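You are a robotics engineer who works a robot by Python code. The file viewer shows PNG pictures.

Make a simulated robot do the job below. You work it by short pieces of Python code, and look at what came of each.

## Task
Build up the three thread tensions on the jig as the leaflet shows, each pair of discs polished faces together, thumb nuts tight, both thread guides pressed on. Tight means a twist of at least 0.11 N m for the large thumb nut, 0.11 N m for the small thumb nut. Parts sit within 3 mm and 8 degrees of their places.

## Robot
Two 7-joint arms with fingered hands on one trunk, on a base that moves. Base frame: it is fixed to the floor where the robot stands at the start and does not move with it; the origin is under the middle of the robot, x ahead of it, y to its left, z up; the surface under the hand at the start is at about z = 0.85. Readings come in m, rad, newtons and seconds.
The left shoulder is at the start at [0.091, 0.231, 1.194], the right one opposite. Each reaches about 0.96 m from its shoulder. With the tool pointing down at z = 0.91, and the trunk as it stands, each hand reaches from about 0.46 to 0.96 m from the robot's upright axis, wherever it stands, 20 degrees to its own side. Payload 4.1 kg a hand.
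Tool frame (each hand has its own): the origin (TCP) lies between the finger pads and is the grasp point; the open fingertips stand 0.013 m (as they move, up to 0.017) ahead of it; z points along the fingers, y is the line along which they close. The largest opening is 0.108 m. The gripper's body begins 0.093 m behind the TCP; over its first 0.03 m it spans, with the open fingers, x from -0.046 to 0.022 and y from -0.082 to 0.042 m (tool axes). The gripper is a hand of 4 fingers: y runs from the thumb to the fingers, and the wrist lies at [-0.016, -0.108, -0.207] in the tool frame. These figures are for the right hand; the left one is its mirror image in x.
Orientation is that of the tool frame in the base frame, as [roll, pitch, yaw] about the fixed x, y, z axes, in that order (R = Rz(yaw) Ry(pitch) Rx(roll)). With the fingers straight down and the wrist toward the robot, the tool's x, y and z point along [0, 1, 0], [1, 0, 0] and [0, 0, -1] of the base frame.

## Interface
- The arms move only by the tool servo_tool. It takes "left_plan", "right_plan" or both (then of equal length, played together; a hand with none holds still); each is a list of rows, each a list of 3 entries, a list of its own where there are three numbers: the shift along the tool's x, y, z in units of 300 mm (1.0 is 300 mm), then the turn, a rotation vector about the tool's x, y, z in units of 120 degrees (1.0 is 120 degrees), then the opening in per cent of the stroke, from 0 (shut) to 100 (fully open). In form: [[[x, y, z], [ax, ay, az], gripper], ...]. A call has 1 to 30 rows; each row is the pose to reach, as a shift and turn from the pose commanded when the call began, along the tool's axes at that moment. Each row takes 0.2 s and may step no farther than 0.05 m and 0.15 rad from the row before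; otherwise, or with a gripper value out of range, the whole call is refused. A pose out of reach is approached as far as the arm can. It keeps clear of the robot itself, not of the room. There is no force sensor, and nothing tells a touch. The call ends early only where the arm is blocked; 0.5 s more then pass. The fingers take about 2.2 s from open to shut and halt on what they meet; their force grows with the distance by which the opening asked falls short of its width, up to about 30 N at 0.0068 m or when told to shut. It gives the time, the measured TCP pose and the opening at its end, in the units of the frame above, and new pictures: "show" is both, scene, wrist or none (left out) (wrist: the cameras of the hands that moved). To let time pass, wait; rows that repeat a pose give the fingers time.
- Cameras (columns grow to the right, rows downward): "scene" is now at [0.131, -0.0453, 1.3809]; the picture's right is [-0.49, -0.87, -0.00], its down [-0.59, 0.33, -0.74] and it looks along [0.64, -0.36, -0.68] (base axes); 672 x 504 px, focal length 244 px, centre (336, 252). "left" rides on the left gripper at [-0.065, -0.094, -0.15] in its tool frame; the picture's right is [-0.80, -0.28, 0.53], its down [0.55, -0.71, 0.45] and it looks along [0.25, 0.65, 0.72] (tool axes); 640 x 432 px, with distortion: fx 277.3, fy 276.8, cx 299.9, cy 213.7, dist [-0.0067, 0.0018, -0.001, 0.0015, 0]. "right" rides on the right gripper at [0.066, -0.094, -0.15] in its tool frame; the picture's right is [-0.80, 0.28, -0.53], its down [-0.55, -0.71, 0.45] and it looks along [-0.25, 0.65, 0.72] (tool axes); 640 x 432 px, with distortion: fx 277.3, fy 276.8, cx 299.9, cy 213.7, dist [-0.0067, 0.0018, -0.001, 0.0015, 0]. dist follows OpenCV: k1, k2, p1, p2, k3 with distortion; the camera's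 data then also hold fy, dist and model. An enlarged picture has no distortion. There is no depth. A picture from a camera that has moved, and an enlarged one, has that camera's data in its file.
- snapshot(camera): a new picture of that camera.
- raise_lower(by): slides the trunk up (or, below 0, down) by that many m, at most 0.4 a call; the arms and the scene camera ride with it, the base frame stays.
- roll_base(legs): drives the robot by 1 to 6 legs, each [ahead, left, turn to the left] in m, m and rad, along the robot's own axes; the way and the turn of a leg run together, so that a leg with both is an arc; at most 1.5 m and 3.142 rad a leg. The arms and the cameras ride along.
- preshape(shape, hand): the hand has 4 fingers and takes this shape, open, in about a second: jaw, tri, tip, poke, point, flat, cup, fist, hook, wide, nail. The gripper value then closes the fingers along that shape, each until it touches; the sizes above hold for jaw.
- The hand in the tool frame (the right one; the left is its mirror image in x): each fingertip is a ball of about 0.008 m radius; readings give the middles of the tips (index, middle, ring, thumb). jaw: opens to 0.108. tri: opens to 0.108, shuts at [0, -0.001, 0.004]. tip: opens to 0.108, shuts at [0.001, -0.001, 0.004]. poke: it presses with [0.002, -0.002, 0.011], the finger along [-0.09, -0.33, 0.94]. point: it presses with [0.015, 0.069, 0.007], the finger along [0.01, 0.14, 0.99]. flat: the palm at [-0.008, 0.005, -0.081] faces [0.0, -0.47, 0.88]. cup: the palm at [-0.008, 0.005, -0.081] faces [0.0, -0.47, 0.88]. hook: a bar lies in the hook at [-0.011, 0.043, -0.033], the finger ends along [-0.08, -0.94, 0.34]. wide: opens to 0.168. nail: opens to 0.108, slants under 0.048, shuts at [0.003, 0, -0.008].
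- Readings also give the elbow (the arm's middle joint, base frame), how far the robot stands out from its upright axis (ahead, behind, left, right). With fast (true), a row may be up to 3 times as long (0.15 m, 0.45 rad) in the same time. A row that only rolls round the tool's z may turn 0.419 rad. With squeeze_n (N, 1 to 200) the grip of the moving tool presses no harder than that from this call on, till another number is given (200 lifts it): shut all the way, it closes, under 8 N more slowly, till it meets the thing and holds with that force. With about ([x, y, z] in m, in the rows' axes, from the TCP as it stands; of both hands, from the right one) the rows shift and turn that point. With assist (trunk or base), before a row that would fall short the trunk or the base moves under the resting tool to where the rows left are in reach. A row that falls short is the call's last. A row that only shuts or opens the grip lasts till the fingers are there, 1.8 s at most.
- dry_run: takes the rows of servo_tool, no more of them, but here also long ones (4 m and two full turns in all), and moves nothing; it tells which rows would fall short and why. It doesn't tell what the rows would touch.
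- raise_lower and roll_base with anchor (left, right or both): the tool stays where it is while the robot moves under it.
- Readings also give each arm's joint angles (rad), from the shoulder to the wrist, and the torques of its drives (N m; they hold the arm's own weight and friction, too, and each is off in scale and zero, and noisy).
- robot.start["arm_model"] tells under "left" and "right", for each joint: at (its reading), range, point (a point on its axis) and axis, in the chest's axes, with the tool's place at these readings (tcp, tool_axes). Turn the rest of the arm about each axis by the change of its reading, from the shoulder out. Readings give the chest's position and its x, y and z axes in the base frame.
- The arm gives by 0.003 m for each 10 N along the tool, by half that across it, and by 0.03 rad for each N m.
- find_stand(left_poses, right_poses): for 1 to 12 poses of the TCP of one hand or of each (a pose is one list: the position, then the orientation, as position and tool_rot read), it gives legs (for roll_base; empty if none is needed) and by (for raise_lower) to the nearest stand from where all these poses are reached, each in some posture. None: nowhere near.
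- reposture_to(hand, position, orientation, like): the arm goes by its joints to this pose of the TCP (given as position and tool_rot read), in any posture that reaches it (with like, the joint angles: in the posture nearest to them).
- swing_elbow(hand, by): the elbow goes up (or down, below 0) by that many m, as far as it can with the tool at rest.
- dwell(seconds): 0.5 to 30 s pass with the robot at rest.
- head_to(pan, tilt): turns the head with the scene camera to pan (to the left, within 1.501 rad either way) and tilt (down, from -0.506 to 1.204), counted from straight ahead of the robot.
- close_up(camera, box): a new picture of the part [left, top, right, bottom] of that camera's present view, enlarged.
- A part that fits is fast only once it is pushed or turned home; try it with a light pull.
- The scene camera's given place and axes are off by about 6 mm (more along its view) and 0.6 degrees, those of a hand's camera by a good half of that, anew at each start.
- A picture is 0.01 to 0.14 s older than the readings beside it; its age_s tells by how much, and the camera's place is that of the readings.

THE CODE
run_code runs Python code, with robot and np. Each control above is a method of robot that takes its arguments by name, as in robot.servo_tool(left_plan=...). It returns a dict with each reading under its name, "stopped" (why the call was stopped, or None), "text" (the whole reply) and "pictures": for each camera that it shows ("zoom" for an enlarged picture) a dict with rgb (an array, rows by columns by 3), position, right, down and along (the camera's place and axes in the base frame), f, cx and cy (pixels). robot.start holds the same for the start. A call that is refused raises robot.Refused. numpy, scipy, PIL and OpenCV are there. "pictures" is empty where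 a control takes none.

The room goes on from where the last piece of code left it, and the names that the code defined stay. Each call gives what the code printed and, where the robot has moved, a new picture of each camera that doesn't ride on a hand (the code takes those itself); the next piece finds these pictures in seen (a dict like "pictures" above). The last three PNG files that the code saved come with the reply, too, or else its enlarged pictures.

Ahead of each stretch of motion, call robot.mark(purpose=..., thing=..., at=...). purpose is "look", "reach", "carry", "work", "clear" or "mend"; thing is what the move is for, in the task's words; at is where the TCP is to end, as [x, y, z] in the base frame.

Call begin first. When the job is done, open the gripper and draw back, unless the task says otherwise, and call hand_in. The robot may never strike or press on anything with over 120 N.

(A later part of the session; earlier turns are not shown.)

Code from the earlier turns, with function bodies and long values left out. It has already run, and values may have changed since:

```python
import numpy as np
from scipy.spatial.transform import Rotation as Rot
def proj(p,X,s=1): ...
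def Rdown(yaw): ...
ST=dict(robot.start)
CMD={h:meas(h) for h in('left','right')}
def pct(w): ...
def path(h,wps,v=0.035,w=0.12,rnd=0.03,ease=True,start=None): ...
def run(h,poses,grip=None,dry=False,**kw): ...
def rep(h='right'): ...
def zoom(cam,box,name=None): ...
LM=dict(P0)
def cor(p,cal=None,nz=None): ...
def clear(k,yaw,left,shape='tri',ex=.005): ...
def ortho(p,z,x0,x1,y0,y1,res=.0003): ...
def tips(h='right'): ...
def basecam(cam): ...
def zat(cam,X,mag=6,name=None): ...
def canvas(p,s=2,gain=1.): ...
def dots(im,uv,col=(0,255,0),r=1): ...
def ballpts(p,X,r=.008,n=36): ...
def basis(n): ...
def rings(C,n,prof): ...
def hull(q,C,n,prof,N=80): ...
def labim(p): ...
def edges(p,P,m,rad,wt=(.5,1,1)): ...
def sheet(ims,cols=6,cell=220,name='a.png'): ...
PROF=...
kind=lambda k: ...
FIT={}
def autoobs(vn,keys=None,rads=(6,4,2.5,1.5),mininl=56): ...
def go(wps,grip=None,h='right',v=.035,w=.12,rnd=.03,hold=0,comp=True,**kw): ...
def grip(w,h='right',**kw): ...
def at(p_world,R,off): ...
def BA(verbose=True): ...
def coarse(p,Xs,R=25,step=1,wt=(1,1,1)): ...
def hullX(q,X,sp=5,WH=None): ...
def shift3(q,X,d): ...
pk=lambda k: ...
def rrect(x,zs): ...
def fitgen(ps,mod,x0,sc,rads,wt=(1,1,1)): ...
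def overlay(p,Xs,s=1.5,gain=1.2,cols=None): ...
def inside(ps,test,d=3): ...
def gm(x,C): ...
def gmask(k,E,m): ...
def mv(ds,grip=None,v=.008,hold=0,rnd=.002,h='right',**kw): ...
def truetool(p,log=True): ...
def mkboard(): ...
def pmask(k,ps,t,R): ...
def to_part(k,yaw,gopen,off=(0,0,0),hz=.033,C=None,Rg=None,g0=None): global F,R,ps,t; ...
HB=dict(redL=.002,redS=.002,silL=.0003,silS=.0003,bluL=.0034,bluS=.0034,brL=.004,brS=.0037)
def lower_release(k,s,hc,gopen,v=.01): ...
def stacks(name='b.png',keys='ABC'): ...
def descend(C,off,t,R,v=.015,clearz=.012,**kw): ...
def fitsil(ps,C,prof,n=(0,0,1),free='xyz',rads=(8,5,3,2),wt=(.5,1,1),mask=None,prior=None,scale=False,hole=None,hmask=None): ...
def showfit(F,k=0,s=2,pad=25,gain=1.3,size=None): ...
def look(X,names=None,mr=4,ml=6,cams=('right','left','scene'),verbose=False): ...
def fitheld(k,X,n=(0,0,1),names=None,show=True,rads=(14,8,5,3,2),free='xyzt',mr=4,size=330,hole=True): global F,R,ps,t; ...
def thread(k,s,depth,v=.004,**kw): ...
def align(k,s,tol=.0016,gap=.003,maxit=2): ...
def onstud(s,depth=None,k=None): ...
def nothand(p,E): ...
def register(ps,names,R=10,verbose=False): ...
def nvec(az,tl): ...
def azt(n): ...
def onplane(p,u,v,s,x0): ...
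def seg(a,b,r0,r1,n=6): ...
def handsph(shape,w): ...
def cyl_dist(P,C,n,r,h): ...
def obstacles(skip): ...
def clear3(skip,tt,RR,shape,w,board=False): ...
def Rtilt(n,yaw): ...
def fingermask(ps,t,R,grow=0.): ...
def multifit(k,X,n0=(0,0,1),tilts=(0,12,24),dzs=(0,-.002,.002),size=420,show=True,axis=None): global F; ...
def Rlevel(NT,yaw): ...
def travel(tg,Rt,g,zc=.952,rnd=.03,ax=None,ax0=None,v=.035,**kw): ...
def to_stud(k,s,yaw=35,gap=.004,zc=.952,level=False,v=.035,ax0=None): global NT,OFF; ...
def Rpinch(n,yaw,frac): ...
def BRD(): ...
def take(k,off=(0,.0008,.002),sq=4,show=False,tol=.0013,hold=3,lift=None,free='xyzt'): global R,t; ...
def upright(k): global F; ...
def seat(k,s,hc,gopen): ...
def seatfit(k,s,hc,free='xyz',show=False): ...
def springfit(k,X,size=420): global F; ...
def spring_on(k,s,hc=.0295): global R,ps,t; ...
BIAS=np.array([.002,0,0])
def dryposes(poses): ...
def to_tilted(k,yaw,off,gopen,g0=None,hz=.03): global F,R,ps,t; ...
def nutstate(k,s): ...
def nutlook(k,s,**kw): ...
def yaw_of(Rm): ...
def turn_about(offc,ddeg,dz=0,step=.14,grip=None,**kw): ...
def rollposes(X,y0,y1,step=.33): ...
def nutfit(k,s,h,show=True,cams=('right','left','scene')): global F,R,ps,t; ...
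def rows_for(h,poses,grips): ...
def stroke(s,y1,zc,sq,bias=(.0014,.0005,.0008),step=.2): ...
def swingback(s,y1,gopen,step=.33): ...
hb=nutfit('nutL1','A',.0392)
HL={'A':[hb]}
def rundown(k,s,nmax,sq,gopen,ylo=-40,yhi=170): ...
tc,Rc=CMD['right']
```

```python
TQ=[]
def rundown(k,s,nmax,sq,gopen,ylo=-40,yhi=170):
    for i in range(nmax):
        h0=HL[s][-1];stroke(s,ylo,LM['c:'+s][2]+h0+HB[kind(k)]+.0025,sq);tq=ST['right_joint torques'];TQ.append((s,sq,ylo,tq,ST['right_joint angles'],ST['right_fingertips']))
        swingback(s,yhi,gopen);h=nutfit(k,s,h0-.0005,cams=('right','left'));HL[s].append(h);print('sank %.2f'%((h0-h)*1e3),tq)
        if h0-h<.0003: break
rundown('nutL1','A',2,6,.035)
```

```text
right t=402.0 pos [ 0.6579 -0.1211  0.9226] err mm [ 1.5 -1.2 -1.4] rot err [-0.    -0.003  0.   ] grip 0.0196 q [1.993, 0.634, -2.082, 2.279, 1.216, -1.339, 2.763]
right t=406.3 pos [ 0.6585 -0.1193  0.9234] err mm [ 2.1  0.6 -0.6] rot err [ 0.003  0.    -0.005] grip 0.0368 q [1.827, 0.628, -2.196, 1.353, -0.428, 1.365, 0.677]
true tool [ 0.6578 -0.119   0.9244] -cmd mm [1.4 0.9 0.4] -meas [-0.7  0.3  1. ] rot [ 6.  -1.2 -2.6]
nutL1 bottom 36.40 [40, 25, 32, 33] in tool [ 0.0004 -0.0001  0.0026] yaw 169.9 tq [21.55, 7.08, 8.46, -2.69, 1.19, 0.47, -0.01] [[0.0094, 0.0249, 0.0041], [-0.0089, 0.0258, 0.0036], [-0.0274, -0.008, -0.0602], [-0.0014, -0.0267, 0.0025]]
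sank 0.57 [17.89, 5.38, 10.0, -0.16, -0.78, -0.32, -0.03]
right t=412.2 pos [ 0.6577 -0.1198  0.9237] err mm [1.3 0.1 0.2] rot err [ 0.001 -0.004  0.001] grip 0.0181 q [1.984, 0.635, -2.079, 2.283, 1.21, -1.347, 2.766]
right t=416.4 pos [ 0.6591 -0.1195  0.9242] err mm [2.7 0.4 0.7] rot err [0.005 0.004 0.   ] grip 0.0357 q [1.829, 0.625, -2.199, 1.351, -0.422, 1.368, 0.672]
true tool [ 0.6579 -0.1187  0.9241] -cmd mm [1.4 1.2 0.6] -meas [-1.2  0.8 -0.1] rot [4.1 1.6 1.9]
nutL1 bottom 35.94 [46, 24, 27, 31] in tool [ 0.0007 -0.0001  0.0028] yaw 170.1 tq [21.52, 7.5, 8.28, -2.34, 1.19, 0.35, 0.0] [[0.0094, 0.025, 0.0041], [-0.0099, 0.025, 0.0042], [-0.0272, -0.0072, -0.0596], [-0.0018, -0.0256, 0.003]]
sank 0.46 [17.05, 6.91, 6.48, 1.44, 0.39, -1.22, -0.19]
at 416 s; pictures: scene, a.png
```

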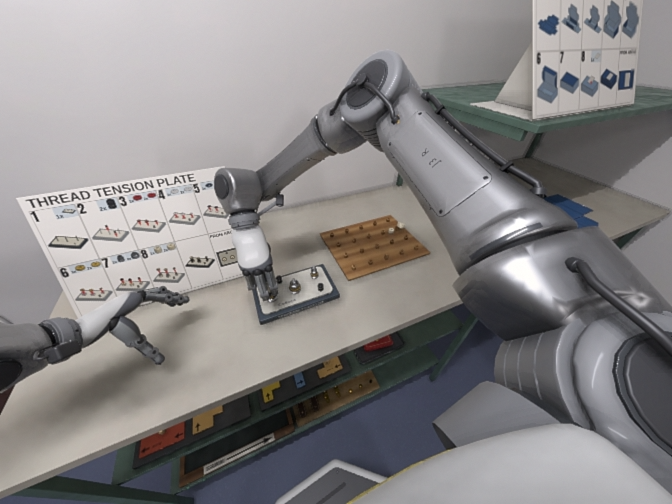

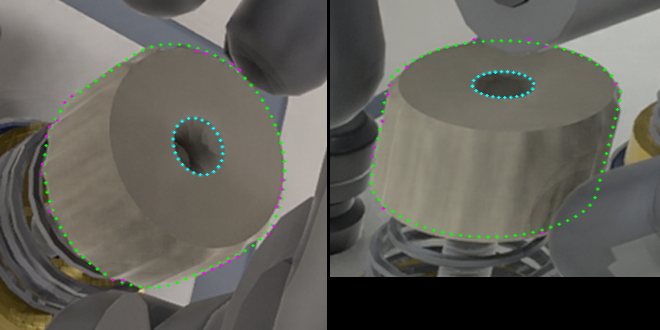

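```python
def sidepic(s,h=.04,mag=5):
    p=zat('left',LM['c:'+s]+[0,0,h],mag);return p
P0=sidepic('A')
rundown('nutL1','A',1,10,.035)
P1=sidepic('A')
```

```text
right t=421.9 pos [ 0.6583 -0.1217  0.9231] err mm [ 1.9 -1.8  0.1] rot err [ 0.003 -0.     0.004] grip 0.015 q [1.974, 0.648, -2.065, 2.285, 1.21, -1.36, 2.754]
right t=426.2 pos [ 0.6573 -0.1193  0.9235] err mm [0.9 0.6 0.5] rot err [0.004 0.004 0.   ] grip 0.0343 q [1.833, 0.625, -2.206, 1.356, -0.419, 1.363, 0.67]
true tool [ 0.6565 -0.1188  0.924 ] -cmd mm [0.1 1.  1.1] -meas [-0.8  0.5  0.5] rot [2.9 0.  1.2]
nutL1 bottom 35.84 [44, 25, 16, 33] in tool [ 0.0003 -0.0014  0.0028] yaw 170.1 tq [21.55, 7.43, 8.14, -2.45, 1.14, 0.45, -0.02] [[0.0099, 0.0245, 0.0041], [-0.0102, 0.0247, 0.0036], [-0.027, -0.0071, -0.0602], [-0.0021, -0.0259, 0.0026]]
sank 0.09 [15.81, 5.99, 6.24, 1.23, 0.32, -0.78, -0.15]
at 426 s; pictures: scene, a.png
```

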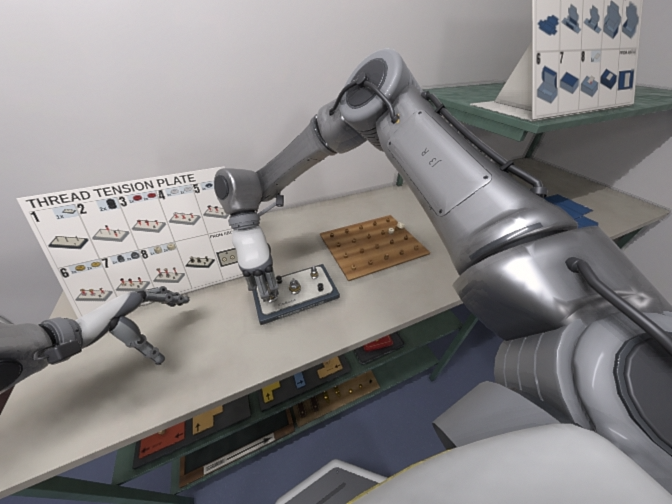

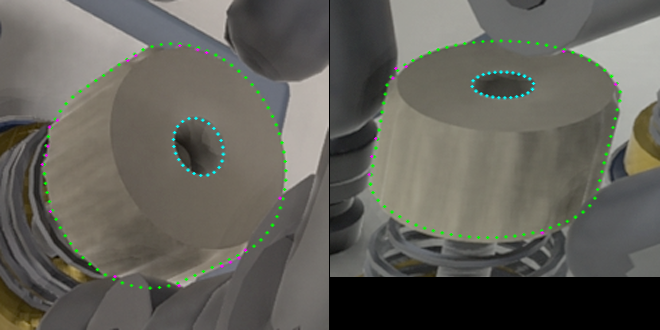

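```python
for x in TQ: print(x)
def crop(p,X,hw=150,hh=130):
    u,v=proj(cor(p),X).astype(int);return p['rgb'][max(0,v-hh):v+hh,max(0,u-hw):u+hw]
X=LM['c:A']+[0,0,.04]
sheet([canvas(dict(rgb=crop(p,X)),2,1.8) for p in (P0,P1)],2,600)
print(PROF['nutL'],PROF['nutS'])
```

```text
('A', 6, -40, [17.89, 5.38, 10.0, -0.16, -0.78, -0.32, -0.03], [1.993, 0.634, -2.082, 2.279, 1.216, -1.339, 2.763], [[0.0108, 0.0151, 0.005], [-0.0103, 0.013, 0.0036], [-0.0261, -0.0038, -0.0711], [-0.001, -0.0189, 0.0022]])
('A', 6, -40, [17.05, 6.91, 6.48, 1.44, 0.39, -1.22, -0.19], [1.984, 0.635, -2.079, 2.283, 1.21, -1.347, 2.766], [[0.0102, 0.0143, 0.0057], [-0.0101, 0.0151, 0.004], [-0.0271, -0.0047, -0.071], [-0.0012, -0.0176, 0.0034]])
('A', 10, -40, [15.81, 5.99, 6.24, 1.23, 0.32, -0.78, -0.15], [1.974, 0.648, -2.065, 2.285, 1.21, -1.36, 2.754], [[0.01, 0.0144, 0.0051], [-0.0101, 0.0127, 0.0044], [-0.0275, -0.0053, -0.0713], [-0.0006, -0.018, 0.0031]])
[(-0.0071, 0.0113), (-0.0061, 0.0125), (0.0061, 0.0125), (0.0071, 0.0113)] [(-0.007, 0.0089), (0.007, 0.0089)]
at 426 s; pictures: a.png
```

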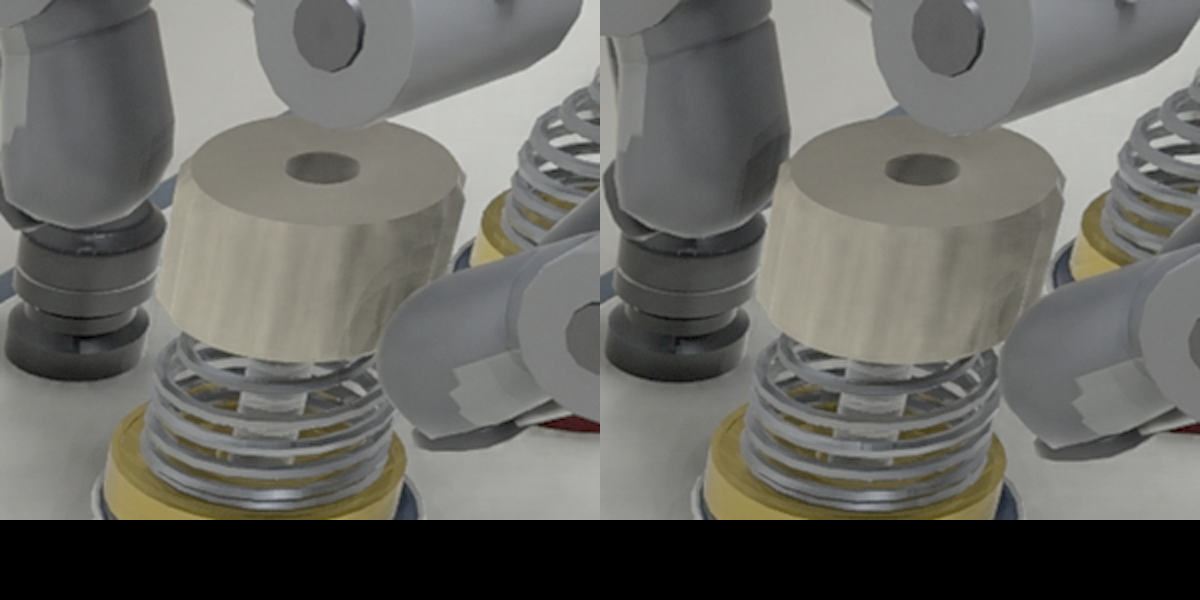

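```python
import cv2
def unwrap(p,s,k,hb,r=None,n=720,m=40):
    r=r or PROF[kind(k)][1][1];c=cor(p);X0=LM['c:'+s];a=np.linspace(0,2*np.pi,n,endpoint=False);zs=np.linspace(hb+.0125,hb+.002,m)
    g=p['rgb'].astype(np.float32);U=np.zeros((m,n),np.float32);V=U.copy()
    for j,z in enumerate(zs):
        for i in range(0,n):
            U[j,i],V[j,i]=proj(c,X0+[r*np.cos(a[i]),r*np.sin(a[i]),z])
    im=cv2.remap(g,U,V,cv2.INTER_LINEAR);d=c['position']-X0;az=np.arctan2(d[1],d[0]);i0=int(round(az/(2*np.pi)*n))
    return np.roll(im,n//2-i0,1)[:,n//2-150:n//2+150]
def ribs(pl,s,k,hs,name='a.png'):
    ims=[unwrap(p,s,k,h) for p,h in zip(pl,hs)];out=[]
    for im in ims:
        g=im.mean(2);g=g-cv2.GaussianBlur(g,(0,0),14);out.append(np.clip(128+g*14,0,255))
    from PIL import Image
    Image.fromarray(cv2.resize(np.vstack(out),None,fx=4,fy=4,interpolation=cv2.INTER_CUBIC).clip(0,255).astype(np.uint8)).save(name)
    return out
o=ribs([P0,P1],'A','nutL1',[.03594,.03584])
a,b=[x[4:30].mean(0)-128 for x in o]
cc=[(round(float(np.corrcoef(a[max(0,-d):300-max(0,d)][15:-15],b[max(0,d):300-max(0,-d)][15:-15])[0,1]),2),d/2) for d in range(-160,161)]
print(sorted(cc)[::-1][:12])
```

```text
[(0.93, -1.0), (0.91, -0.5), (0.91, -1.5), (0.86, 0.0), (0.85, -2.0), (0.76, 0.5), (0.75, -2.5), (0.65, 1.0), (0.62, -3.0), (0.6, 21.0), (0.6, 20.5), (0.58, 20.0)]
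at 426 s; pictures: a.png
```

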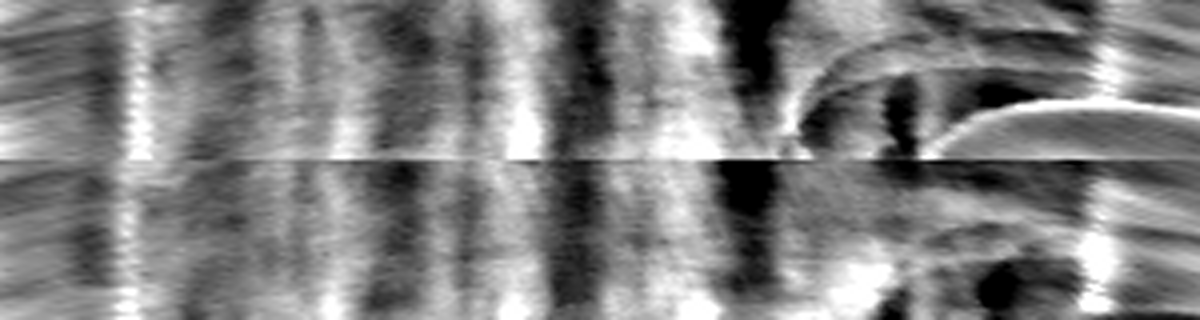

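```python
zc=LM['c:A'][2]+.03584+HB['nutL']+.0025
stroke('A',140,zc,20,step=.1);print(ST['right_joint torques'],ST['right_fingertips'])
P2=sidepic('A')
sheet([canvas(dict(rgb=crop(p,X)),2,1.8) for p in (P1,P2)],2,600,'b.png')
o=ribs([P1,P2],'A','nutL1',[.03584,.03584])
```

```text
right t=429.1 pos [ 0.6569 -0.1219  0.9225] err mm [ 0.5 -2.  -0.4] rot err [0.002 0.001 0.003] grip 0.0133 q [1.815, 0.763, -2.21, 1.504, -0.291, 1.079, 1.007]
[20.59, 6.94, 11.2, -2.0, 1.71, 0.02, 0.13] [[0.0112, 0.0105, 0.0046], [-0.0103, 0.0151, 0.0039], [-0.0275, -0.0041, -0.0714], [-0.0012, -0.0182, 0.0034]]
at 429 s; pictures: scene, b.png, a.png
```

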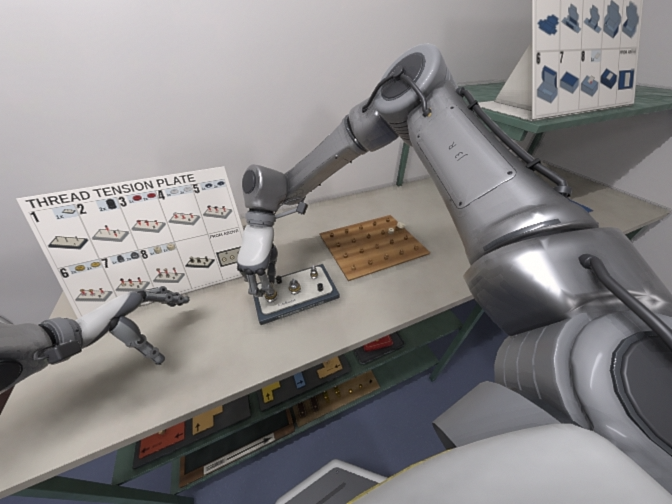

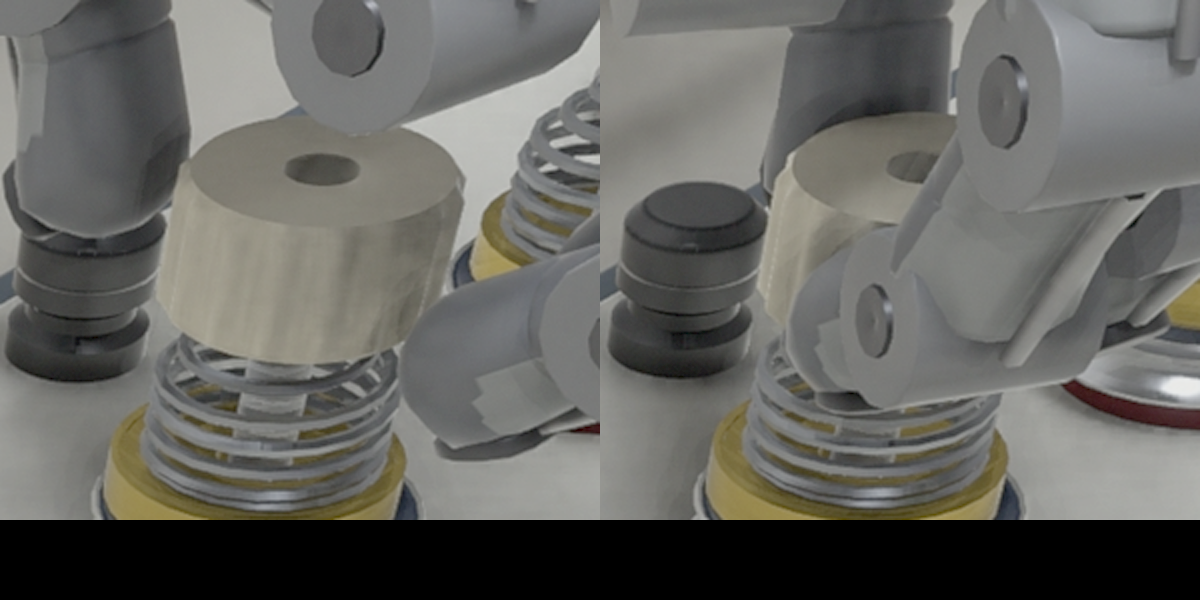

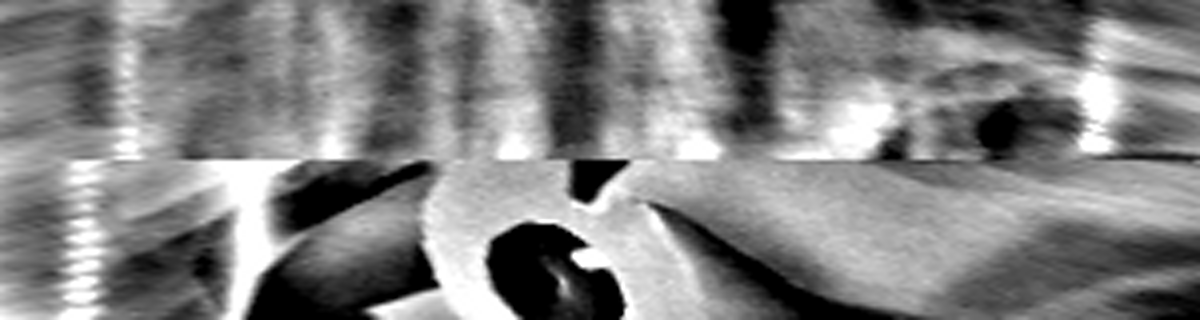

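```python
tq1=np.array(ST['right_joint torques']);q1=np.array(ST['right_joint angles'])
tc,Rc=CMD['right']
robot.mark(purpose='clear',thing='large thumb nut',at=(tc+[0,0,.035]).tolist())
grip(.035);tq2=np.array(ST['right_joint torques']);print(tq1,tq2,ST['right_joint angles'])
mv([[0,0,.035]],v=.02);rep()
P3=sidepic('A')
sheet([canvas(dict(rgb=crop(p,X)),2,1.8) for p in (P1,P3)],2,600,'b.png')
o=ribs([P1,P3],'A','nutL1',[.03584,.03584])
a,b=[x[4:30].mean(0)-128 for x in o]
cc=[(round(float(np.corrcoef(a[max(0,-d):200-max(0,d)][15:-15],b[max(0,d):200-max(0,-d)][15:-15])[0,1]),2),d/2) for d in range(-100,101)]
print(sorted(cc)[::-1][:12]);print([k for k in ST.keys()])
```

```text
[20.59  6.94 11.2  -2.    1.71  0.02  0.13] [20.66  6.93  9.66 -1.63  1.15  0.27 -0.04] [1.817, 0.766, -2.21, 1.506, -0.29, 1.073, 1.012]
right t=431.9 pos [ 0.657 -0.121  0.958] err mm [ 0.6 -1.1  0.1] rot err [ 0.003  0.001 -0.004] grip 0.0358 q [1.883, 0.785, -2.22, 1.524, -0.26, 1.114, 1.025]
[(0.84, -4.0), (0.84, -4.5), (0.8, -3.5), (0.8, -5.0), (0.73, -3.0), (0.73, -26.0), (0.73, -26.5), (0.72, -5.5), (0.72, -25.5), (0.69, 17.5), (0.69, 17.0), (0.69, -27.0)]
['stopped', 'text', 'time_s', 'left_position', 'left_tool_rot', 'left_grip_width', 'left_shape', 'left_fingertips', 'left_joint angles', 'left_joint torques', 'left_elbow', 'right_position', 'right_tool_rot', 'right_grip_width', 'right_shape', 'right_fingertips', 'right_joint angles', 'right_joint torques', 'right_elbow', 'trunk travel left (down, up)', 'robot x, y, heading', 'stands out', 'chest position', 'chest axes', 'head pan, tilt', 'pictures', 'arm_model', "left joints allow a turn about the tool's z of", "right joints allow a turn about the tool's z of"]
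at 432 s; pictures: scene, b.png, a.png
```

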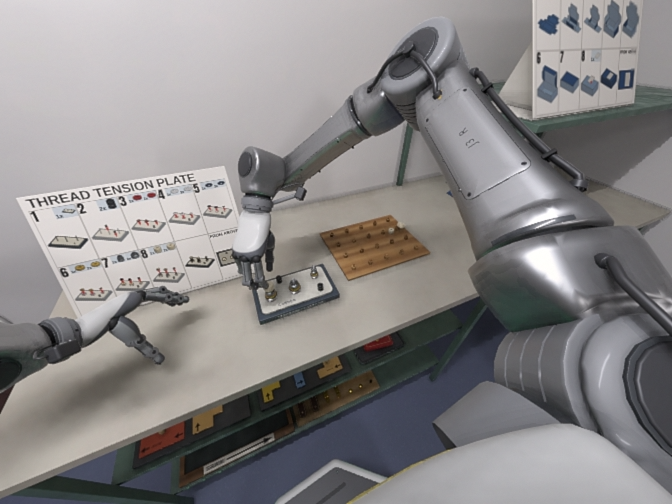

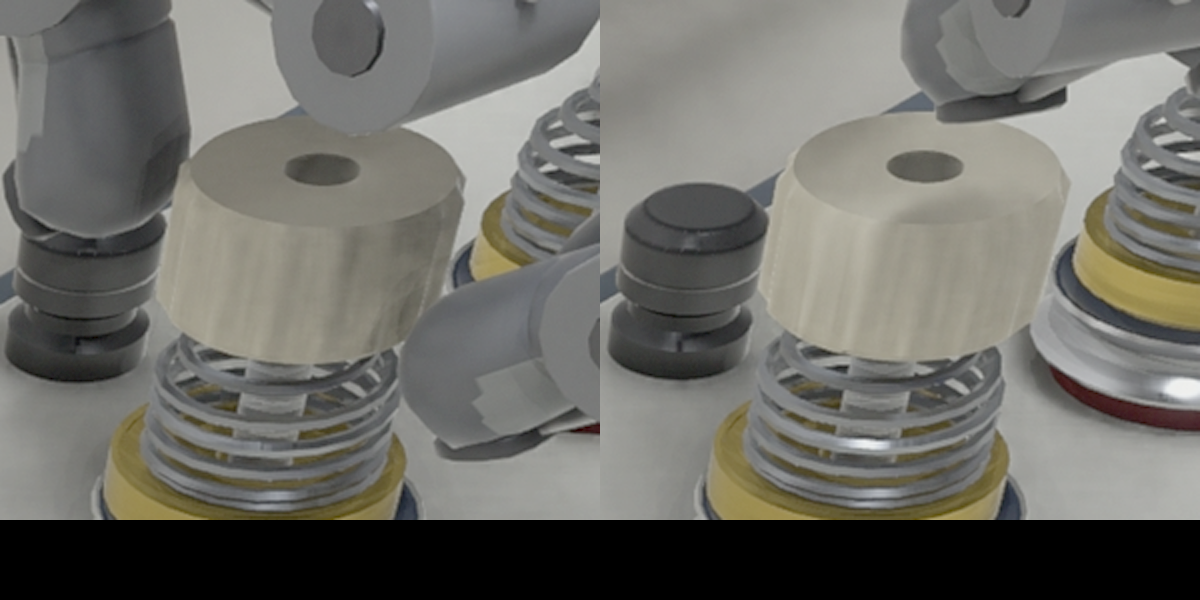

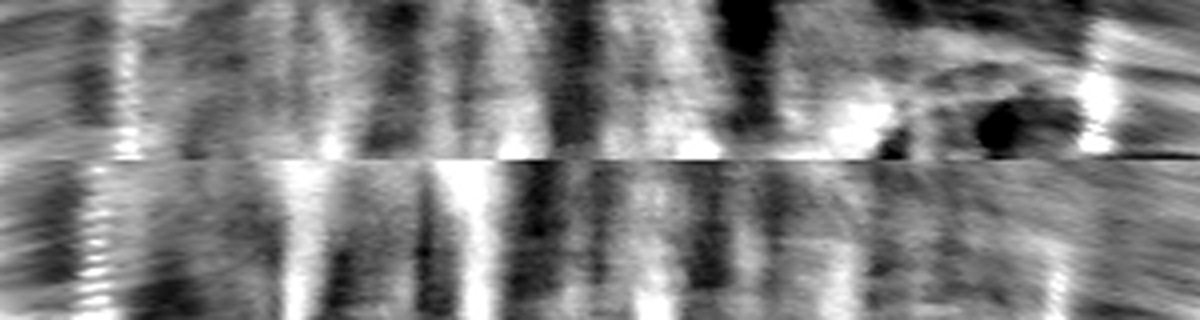

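```python
AM=robot.start['arm_model']['right']
def jac(q,st=None):
    st=st or ST;Pt=np.array(AM['point'],float);Ax=np.array(AM['axis'],float);Ax/=np.linalg.norm(Ax,axis=1)[:,None];tcp=np.array(AM['tcp']);dq=np.array(q)-AM['at']
    for i in range(7):
        Ri=Rot.from_rotvec(Ax[i]*dq[i]).as_matrix();p=Pt[i].copy()
        Pt[i+1:]=(Pt[i+1:]-p)@Ri.T+p;Ax[i+1:]=Ax[i+1:]@Ri.T;tcp=Ri@(tcp-p)+p
    C=np.array(st['chest axes'],float);c0=np.array(st['chest position'])
    Pt=Pt@C+c0;Ax=Ax@C;tcp=tcp@C+c0
    return np.c_[np.cross(Ax,tcp-Pt),Ax],tcp
def wrench(q,dt,sig=(.25,.25,.25,.15,.05,.05,.02)):
    J,tcp=jac(q);W=1/np.array(sig);A=J*W[:,None];A=np.r_[A,np.c_[np.zeros((2,3)),np.eye(3)[:2]/.1]];b=np.r_[dt*W,0,0]
    x=np.linalg.lstsq(A,b,rcond=None)[0];cov=np.linalg.inv(A.T@A);return x.round(3),np.sqrt(np.diag(cov)).round(3),(J@x-dt).round(2),tcp.round(3)
print(wrench(q1,tq1-tq2))
def hp(p,X,hw=110,hh=90):
    g=crop(p,X,hw,hh).astype(np.float32).mean(2);g=cv2.GaussianBlur(g,(0,0),1.0);g=g/cv2.GaussianBlur(g,(0,0),7)
    return np.clip(128+(g-1)*2200,0,255).astype(np.uint8)
from PIL import Image
X2=LM['c:A']+[0,0,.043]
Image.fromarray(cv2.resize(np.hstack([hp(P0,X2),hp(P1,X2),hp(P3,X2)]),None,fx=2.6,fy=2.6,interpolation=cv2.INTER_CUBIC)).save('a.png')
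```

```text
(array([ 0.474,  1.681,  0.716,  0.037,  0.062, -0.258]), array([0.384, 0.357, 0.37 , 0.075, 0.086, 0.05 ]), array([ 0.59, -0.15, -0.73,  0.14,  0.01, -0.02, -0.  ]), array([ 0.654, -0.12 ,  0.923]))
at 432 s; pictures: a.png
```

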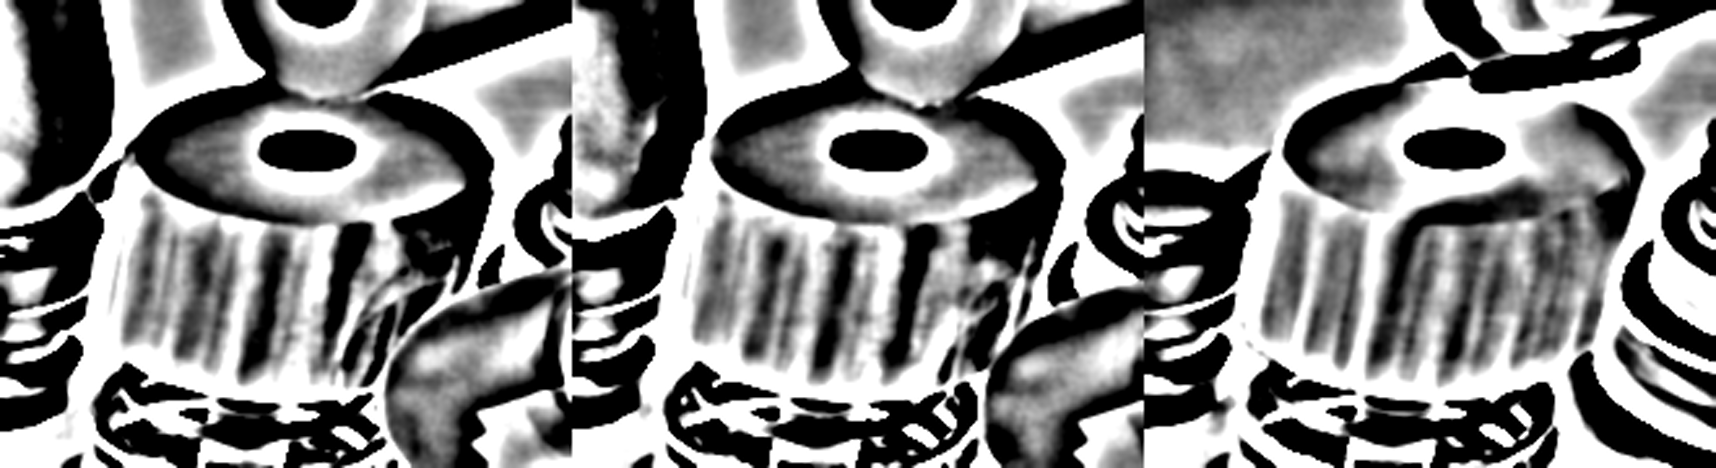

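```python
p=seen['scene'] if 'scene' in seen else robot.snapshot(camera='scene')['pictures']['scene']
def rayp(p,u,v):
    d=np.array(p['along'])+np.array(p['right'])*(u-p['cx'])/p['f']+np.array(p['down'])*(v-p['cy'])/p['f'];return np.array(p['position']),d
o,d=rayp(p,398,185);B=o+d*(.8527-o[2])/d[2];print('post foot',B)
o,d=rayp(p,408,90);s_=np.linalg.norm((B-o)[:2])/np.linalg.norm(d[:2]);T=o+d*s_;print('shelf corner',T)
for uv in [(530,135),(672,105)]:
    o,d=rayp(p,*uv);print(o+d*(T[2]-o[2])/d[2])
k='nutL2';n=FIT[k]['n'];C=FIT[k]['C'];print(C,azt(n))
Rg=Rtilt(n,15);tg=at(C,Rg,(0,.001,.0055))-BIAS
d=travel(tg-Rg[:,2]*.03,Rg,.034,ax=Rg[:,2],zc=.95,dry=True);print(d['text'])
print(clear3([k],tg+BIAS,Rg,'tri',.034,True))
```

```text
post foot [ 1.0084 -0.8317  0.8527]
shelf corner [ 1.0274 -0.8119  1.2187]
[ 0.5194 -0.6962  1.2187]
[ 0.4814 -1.337   1.2187]
[ 0.7503 -0.6171  0.8725] [-78.2  27. ]
every row is in reach
right fingertips at the last pose, as now bent (base frame): [[0.773, -0.616, 0.906], [0.779, -0.633, 0.897], [0.757, -0.685, 0.945], [0.727, -0.64, 0.9]]
(np.float64(0.005413719848399319), np.float64(0.0026073900499715696))
at 432 s; pictures: scene
```

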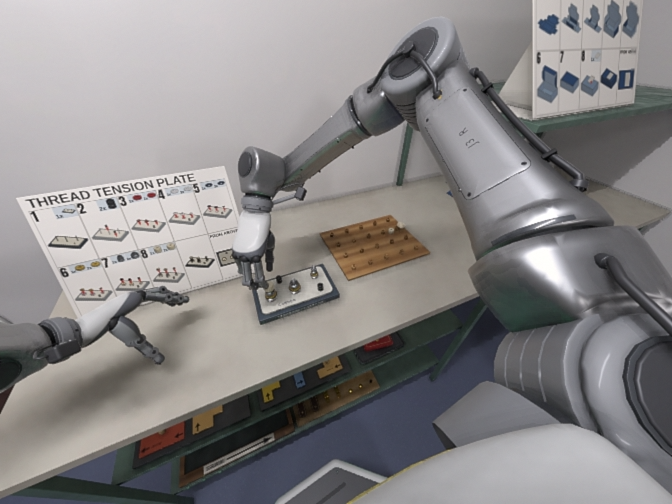

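```python
pl_=robot.snapshot(camera='left')['pictures']['left'];pr_=robot.snapshot(camera='right')['pictures']['right']
Image.fromarray(np.hstack([pl_['rgb'],pr_['rgb']])).save('a.png')
pz=zoom('scene',[380,0,672,219]);Image.fromarray(pz['rgb']).save('b.png');print(pz['rgb'].shape)
Image.fromarray(robot.start['pictures']['scene']['rgb']).save('c.png')
```

```text
(504, 672, 3)
at 432 s; pictures: a.png, b.png, c.png
```

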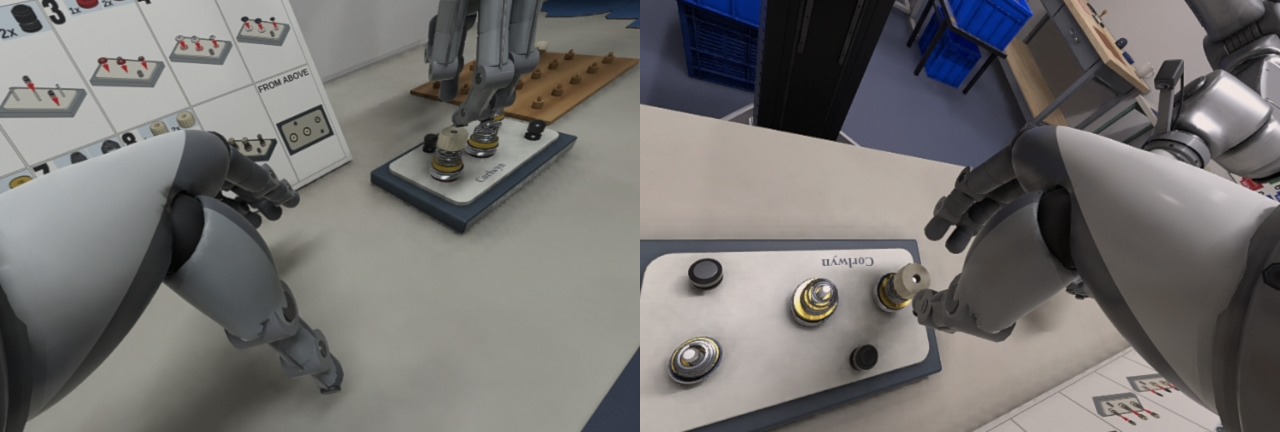

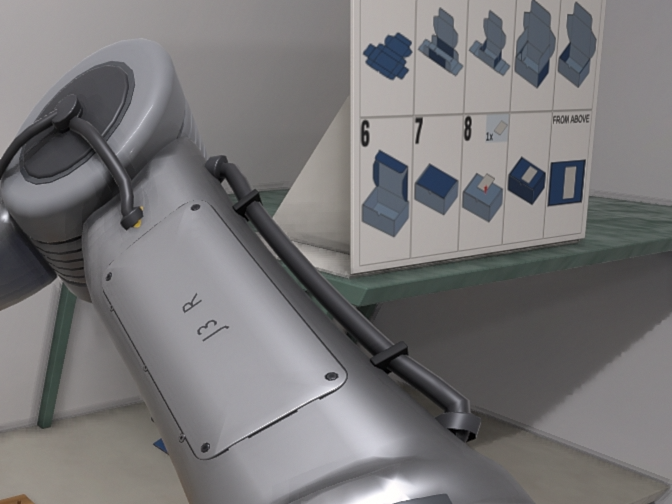

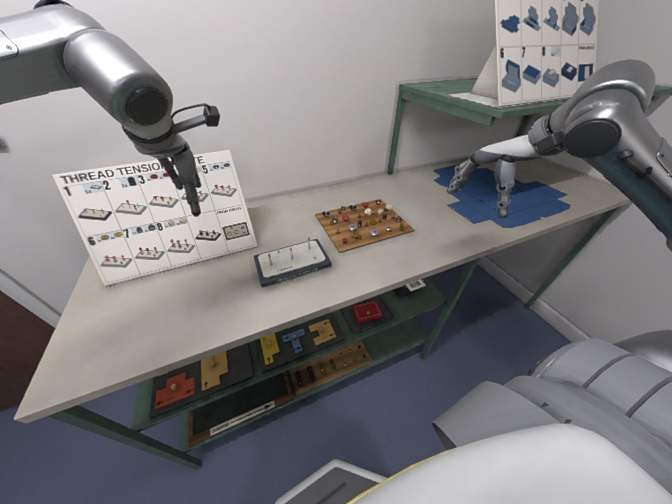

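```python
p0=robot.start['pictures']['scene']
Image.fromarray(cv2.resize(p0['rgb'][60:150,380:540],None,fx=6,fy=6,interpolation=cv2.INTER_CUBIC)).save('c.png')
def tri2(rs):
    A=sum(np.eye(3)-np.outer(d,d)/(d@d) for o,d in rs);b=sum((np.eye(3)-np.outer(d,d)/(d@d))@o for o,d in rs);x=np.linalg.solve(A,b)
    return x,[np.linalg.norm(np.cross(x-o,d))/np.linalg.norm(d) for o,d in rs]
print(p0['position'],pz['position'])
print('leaflet corner',tri2([rayp(p0,498.5,106),rayp(pz,352,276)]))
print('corner',tri2([rayp(p0,493,112),rayp(pz,367,290)]))
print('post foot',tri2([rayp(p0,391,174),rayp(pz,45,427)]))
print(ST['right_elbow'],ST['chest position'])
```

```text
[ 0.131  -0.0453  1.3809] [ 0.2438 -0.0809  1.3814]
leaflet corner (array([ 0.5639, -0.7749,  1.2289]), [np.float64(0.0010092781796780474), np.float64(0.0010092781796776534)])
corner (array([ 0.4785, -0.6209,  1.2525]), [np.float64(0.002982039024670685), np.float64(0.002982039024671005)])
post foot (array([ 1.0268, -0.8616,  0.8351]), [np.float64(0.0012289111375816397), np.float64(0.001228911137581682)])
[0.5415, -0.394, 1.329] [0.1159, -0.0388, 1.1685]
at 432 s; pictures: c.png
```

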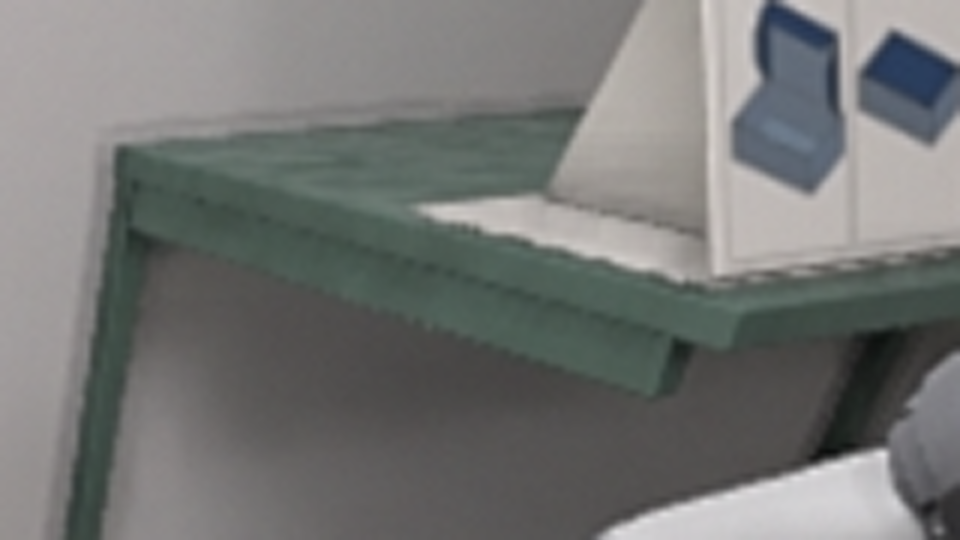

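```python
print('corner',tri2([rayp(p0,503.3,112.5),rayp(pz,367,290)]),tri2([rayp(p0,400,84.5),rayp(seen['scene'],408,90)]))
print({k:v for k,v in d.items() if k!='pictures'} if isinstance(d,dict) else '')
def fk(q,st=None):
    st=st or ST;Pt=np.array(AM['point'],float);Ax=np.array(AM['axis'],float);Ax/=np.linalg.norm(Ax,axis=1)[:,None];tcp=np.array(AM['tcp']);TA=np.array(AM['tool_axes'],float);dq=np.array(q)-AM['at']
    for i in range(7):
        Ri=Rot.from_rotvec(Ax[i]*dq[i]).as_matrix();p=Pt[i].copy()
        Pt[i+1:]=(Pt[i+1:]-p)@Ri.T+p;Ax[i+1:]=Ax[i+1:]@Ri.T;tcp=Ri@(tcp-p)+p;TA=TA@Ri.T
    C=np.array(st['chest axes'],float);c0=np.array(st['chest position'])
    return Pt@C+c0,Ax@C,tcp@C+c0,(TA@C).T
def follow(q,poses,it=6):
    q=np.array(q,float);out=[];rg=np.array(AM['range'])
    for tt,RR in poses:
        for _ in range(it):
            Pt,Ax,tcp,Rt_=fk(q);J=np.c_[np.cross(Ax,tcp-Pt),Ax].T;e=np.r_[tt-tcp,Rot.from_matrix(RR@Rt_.T).as_rotvec()]
            q=np.clip(q+J.T@np.linalg.solve(J@J.T+1e-5*np.eye(6),e),rg[:,0],rg[:,1])
        out.append(q.copy())
    return out
qa=[1.833,0.625,-2.206,1.356,-0.419,1.363,0.67];Pt,Ax,tcp,Rt_=fk(qa);print(Pt.round(3),tcp)
qs=follow(qa,rollposes(tcp,170,-40,.1));print('sim',qs[-1].round(2),'real [1.974,0.648,-2.065,2.285,1.21,-1.36,2.754]',fk(qs[-1])[0][3],fk([1.974,0.648,-2.065,2.285,1.21,-1.36,2.754])[0][3])
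tc,Rc=CMD['right'];pl=path('right',[(tg-Rg[:,2]*.1,Rg),(tg,Rg)])
qs=follow(ST['right_joint angles'],pl)
for q in qs[::3]+[qs[-1]]:
    Pt,_,tcp,_=fk(q);print(q.round(2),'elbow',Pt[3].round(3),Pt[4].round(3),'wrist',Pt[5].round(3),tcp.round(3))
```

```text
corner (array([ 0.5477, -0.781 ,  1.2177]), [np.float64(0.000506759287574758), np.float64(0.0005067592875749969)]) (array([ 1.4184, -1.1785,  1.1404]), [np.float64(0.003305373088031704), np.float64(0.0033053730880317983)])
{'stopped': None, 'text': 'every row is in reach\nright fingertips at the last pose, as now bent (base frame): [[0.773, -0.616, 0.906], [0.779, -0.633, 0.897], [0.757, -0.685, 0.945], [0.727, -0.64, 0.9]]', 'every row is in reach': '', 'right fingertips at the last pose, as now bent (base frame)': [[0.773, -0.616, 0.906], [0.779, -0.633, 0.897], [0.757, -0.685, 0.945], [0.727, -0.64, 0.9]]}
[[ 0.182 -0.202  1.169]
 [ 0.204 -0.268  1.195]
 [ 0.309 -0.294  1.233]
 [ 0.567 -0.338  1.299]
 [ 0.654 -0.294  1.248]
 [ 0.763 -0.123  1.132]
 [ 0.73  -0.117  1.088]] [ 0.6537 -0.1194  0.9249]
sim [ 2.16  0.53 -2.27  2.28  1.25 -1.11  2.83] real [1.974,0.648,-2.065,2.285,1.21,-1.36,2.754] [ 0.5263 -0.2675  1.4054] [ 0.5485 -0.3269  1.3541]
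[ 1.87  0.82 -2.23  1.52 -0.25  1.12  1.03] elbow [ 0.539 -0.402  1.325] [ 0.627 -0.363  1.272] wrist [ 0.752 -0.198  1.163] [ 0.659 -0.134  0.958]
[ 1.82  1.01 -2.29  1.52 -0.16  1.11  1.12] elbow [ 0.505 -0.472  1.317] [ 0.599 -0.453  1.262] wrist [ 0.758 -0.32   1.155] [ 0.675 -0.221  0.959]
[ 1.77  1.17 -2.35  1.46 -0.06  1.12  1.21] elbow [ 0.468 -0.523  1.307] [ 0.564 -0.526  1.252] wrist [ 0.752 -0.437  1.147] [ 0.691 -0.308  0.961]
[ 1.72  1.28 -2.4   1.35  0.05  1.14  1.32] elbow [ 0.437 -0.556  1.296] [ 0.531 -0.581  1.243] wrist [ 0.737 -0.544  1.141] [ 0.707 -0.395  0.962]
[ 1.66  1.34 -2.45  1.2   0.18  1.16  1.46] elbow [ 0.417 -0.576  1.282] [ 0.505 -0.622  1.234] wrist [ 0.716 -0.639  1.137] [ 0.724 -0.482  0.964]
[ 1.57  1.35 -2.49  1.01  0.33  1.18  1.64] elbow [ 0.41  -0.585  1.263] [ 0.49  -0.65   1.224] wrist [ 0.695 -0.722  1.137] [ 0.74  -0.569  0.965]
[ 1.47  1.33 -2.54  0.8   0.48  1.18  1.87] elbow [ 0.413 -0.589  1.238] [ 0.484 -0.668  1.209] wrist [ 0.675 -0.782  1.139] [ 0.754 -0.646  0.965]
[ 1.38  1.32 -2.48  0.93  0.54  1.01  1.76] elbow [ 0.413 -0.591  1.216] [ 0.483 -0.662  1.168] wrist [ 0.667 -0.758  1.062] [ 0.749 -0.625  0.888]
[ 1.36  1.31 -2.46  0.96  0.55  0.99  1.74] elbow [ 0.413 -0.591  1.213] [ 0.483 -0.66   1.163] wrist [ 0.666 -0.753  1.052] [ 0.748 -0.62   0.877]
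at 432 s; pictures: none, as the robot has not moved
```

```python
def shelfd(P):
    # signed-ish distance of points to the shelf (with beam and the leaflet on it)
    P=np.atleast_2d(P);dx=np.maximum(.54-P[:,0],0);ye=-.775-.07*np.clip(P[:,0]-.548,0,.5);dy=np.maximum(P[:,1]-ye,0);dz=np.maximum(1.165-P[:,2],0)
    return np.sqrt(dx**2+dy**2+dz**2)
def armclear(q):
    Pt,Ax,tcp,Rt_=fk(q);s=np.linspace(0,1,12)[:,None];seg=lambda a,b:a+(b-a)*s
    cam=tcp+Rt_@[.066,-.094,-.15]
    return min(shelfd(seg(Pt[1],Pt[3])).min()-.075,shelfd(seg(Pt[3],Pt[4])).min()-.065,shelfd(seg(Pt[4],Pt[5])).min()-.055,shelfd(seg(Pt[5],Pt[6])).min()-.055,shelfd(cam)[0]-.04)
hov=tg-Rg[:,2]*.03;print(hov)
R1=Rot.from_rotvec(.25*Rot.from_matrix(Rg@Rdown(np.radians(15)).T).as_rotvec()).as_matrix()@Rdown(np.radians(25))
W1=np.array([.738,-.56,.935])
pl=path('right',[(np.array([.69,-.30,.958]),Rdown(np.radians(90))),(W1,R1),(hov+[0,0,.006],Rg),(hov,Rg)],rnd=.05)
qs=follow(ST['right_joint angles'],pl+[(tg,Rg)]);print(len(pl))
for q,(tt,RR) in zip(qs,pl+[(tg,Rg)]):
    Pt,_,tcp,_=fk(q);print(tt.round(3),'elbow',Pt[3].round(3),'wrist',Pt[5].round(3),'clear %.3f'%armclear(q))
print(run('right',pl,pct(.034),dry=True)['text'])
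```

```text
[ 0.7507 -0.6331  0.9041]
22
[ 0.659 -0.132  0.958] elbow [ 0.539 -0.401  1.327] wrist [ 0.748 -0.195  1.165] clear 0.299
[ 0.663 -0.157  0.958] elbow [ 0.527 -0.426  1.33 ] wrist [ 0.745 -0.23   1.165] clear 0.274
[ 0.668 -0.181  0.958] elbow [ 0.514 -0.449  1.331] wrist [ 0.74  -0.264  1.165] clear 0.253
[ 0.673 -0.206  0.958] elbow [ 0.5   -0.47   1.333] wrist [ 0.735 -0.296  1.165] clear 0.233
[ 0.677 -0.231  0.958] elbow [ 0.485 -0.489  1.334] wrist [ 0.728 -0.328  1.165] clear 0.216
[ 0.682 -0.255  0.958] elbow [ 0.471 -0.506  1.334] wrist [ 0.721 -0.358  1.165] clear 0.203
[ 0.687 -0.281  0.958] elbow [ 0.455 -0.522  1.334] wrist [ 0.713 -0.388  1.164] clear 0.192
[ 0.692 -0.309  0.956] elbow [ 0.44  -0.537  1.333] wrist [ 0.706 -0.418  1.163] clear 0.180
[ 0.696 -0.333  0.955] elbow [ 0.427 -0.549  1.331] wrist [ 0.699 -0.445  1.161] clear 0.164
[ 0.701 -0.36   0.953] elbow [ 0.415 -0.56   1.328] wrist [ 0.692 -0.473  1.157] clear 0.149
[ 0.706 -0.387  0.95 ] elbow [ 0.403 -0.57   1.324] wrist [ 0.686 -0.5    1.154] clear 0.137
[ 0.711 -0.414  0.948] elbow [ 0.392 -0.578  1.321] wrist [ 0.679 -0.527  1.151] clear 0.127
[ 0.716 -0.441  0.945] elbow [ 0.383 -0.584  1.318] wrist [ 0.673 -0.551  1.148] clear 0.119
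[ 0.721 -0.469  0.943] elbow [ 0.375 -0.59   1.315] wrist [ 0.667 -0.575  1.145] clear 0.112
[ 0.726 -0.496  0.941] elbow [ 0.369 -0.594  1.312] wrist [ 0.662 -0.597  1.142] clear 0.106
[ 0.731 -0.522  0.938] elbow [ 0.365 -0.597  1.309] wrist [ 0.657 -0.616  1.139] clear 0.095
[ 0.734 -0.541  0.936] elbow [ 0.361 -0.599  1.308] wrist [ 0.651 -0.628  1.136] clear 0.088
[ 0.739 -0.568  0.931] elbow [ 0.367 -0.601  1.296] wrist [ 0.655 -0.661  1.128] clear 0.067
[ 0.744 -0.595  0.923] elbow [ 0.382 -0.599  1.275] wrist [ 0.661 -0.704  1.113] clear 0.036
[ 0.747 -0.614  0.916] elbow [ 0.397 -0.596  1.252] wrist [ 0.666 -0.738  1.098] clear 0.019
[ 0.749 -0.626  0.912] elbow [ 0.408 -0.593  1.231] wrist [ 0.668 -0.759  1.086] clear 0.014
[ 0.751 -0.633  0.904] elbow [ 0.413 -0.591  1.219] wrist [ 0.669 -0.766  1.078] clear 0.016
[ 0.748 -0.62   0.877] elbow [ 0.413 -0.592  1.213] wrist [ 0.666 -0.753  1.052] clear 0.036
every row is in reach
right fingertips at the last pose, as now bent (base frame): [[0.773, -0.616, 0.906], [0.779, -0.633, 0.897], [0.757, -0.685, 0.945], [0.727, -0.64, 0.9]]
at 432 s; pictures: scene
```

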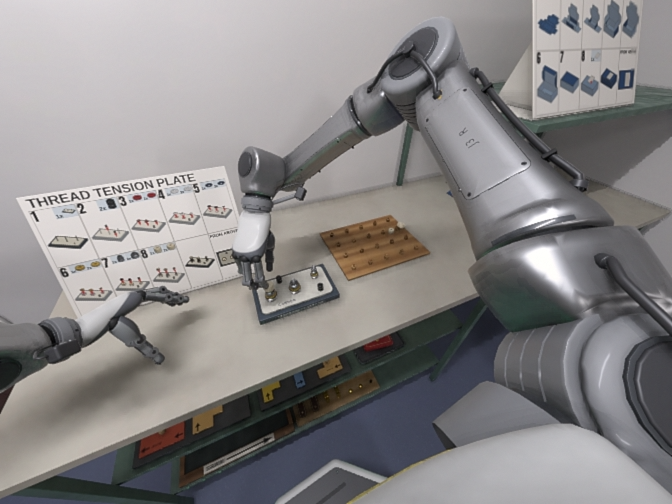

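```python
robot.mark(purpose='reach',thing='large thumb nut',at=tg.tolist())
W1=np.array([.735,-.535,.935])
pl=path('right',[(np.array([.69,-.30,.958]),Rdown(np.radians(90))),(W1,R1)],rnd=.05)
run('right',pl,pct(.034));rep();print(ST['right_elbow'],armclear(ST['right_joint angles']))
qs=follow(ST['right_joint angles'],path('right',[(hov+[0,0,.004],Rg),(hov,Rg),(tg,Rg)]))
for q in qs:
    Pt,_,tcp,_=fk(q);print(tcp.round(3),'elbow',Pt[3].round(3),'wrist',Pt[5].round(3),'clear %.3f'%armclear(q))
```

```text
right t=436.8 pos [ 0.7378 -0.535   0.9342] err mm [ 2.8  0.  -0.8] rot err [-0.001  0.001  0.001] grip 0.0347 q [1.567, 1.573, -2.171, 1.459, -0.3, 0.522, 2.053]
[0.3391, -0.6163, 1.2794] 0.08531725550511679
[ 0.737 -0.55   0.931] elbow [ 0.347 -0.618  1.268] wrist [ 0.652 -0.641  1.129] clear 0.070
[ 0.742 -0.579  0.923] elbow [ 0.358 -0.617  1.25 ] wrist [ 0.659 -0.686  1.114] clear 0.044
[ 0.747 -0.608  0.915] elbow [ 0.374 -0.613  1.226] wrist [ 0.665 -0.729  1.098] clear 0.023
[ 0.75  -0.628  0.909] elbow [ 0.39  -0.607  1.2  ] wrist [ 0.668 -0.762  1.083] clear 0.015
[ 0.749 -0.625  0.888] elbow [ 0.392 -0.606  1.19 ] wrist [ 0.667 -0.758  1.062] clear 0.029
[ 0.748 -0.62   0.877] elbow [ 0.392 -0.606  1.187] wrist [ 0.666 -0.753  1.052] clear 0.036
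at 437 s; pictures: scene
```

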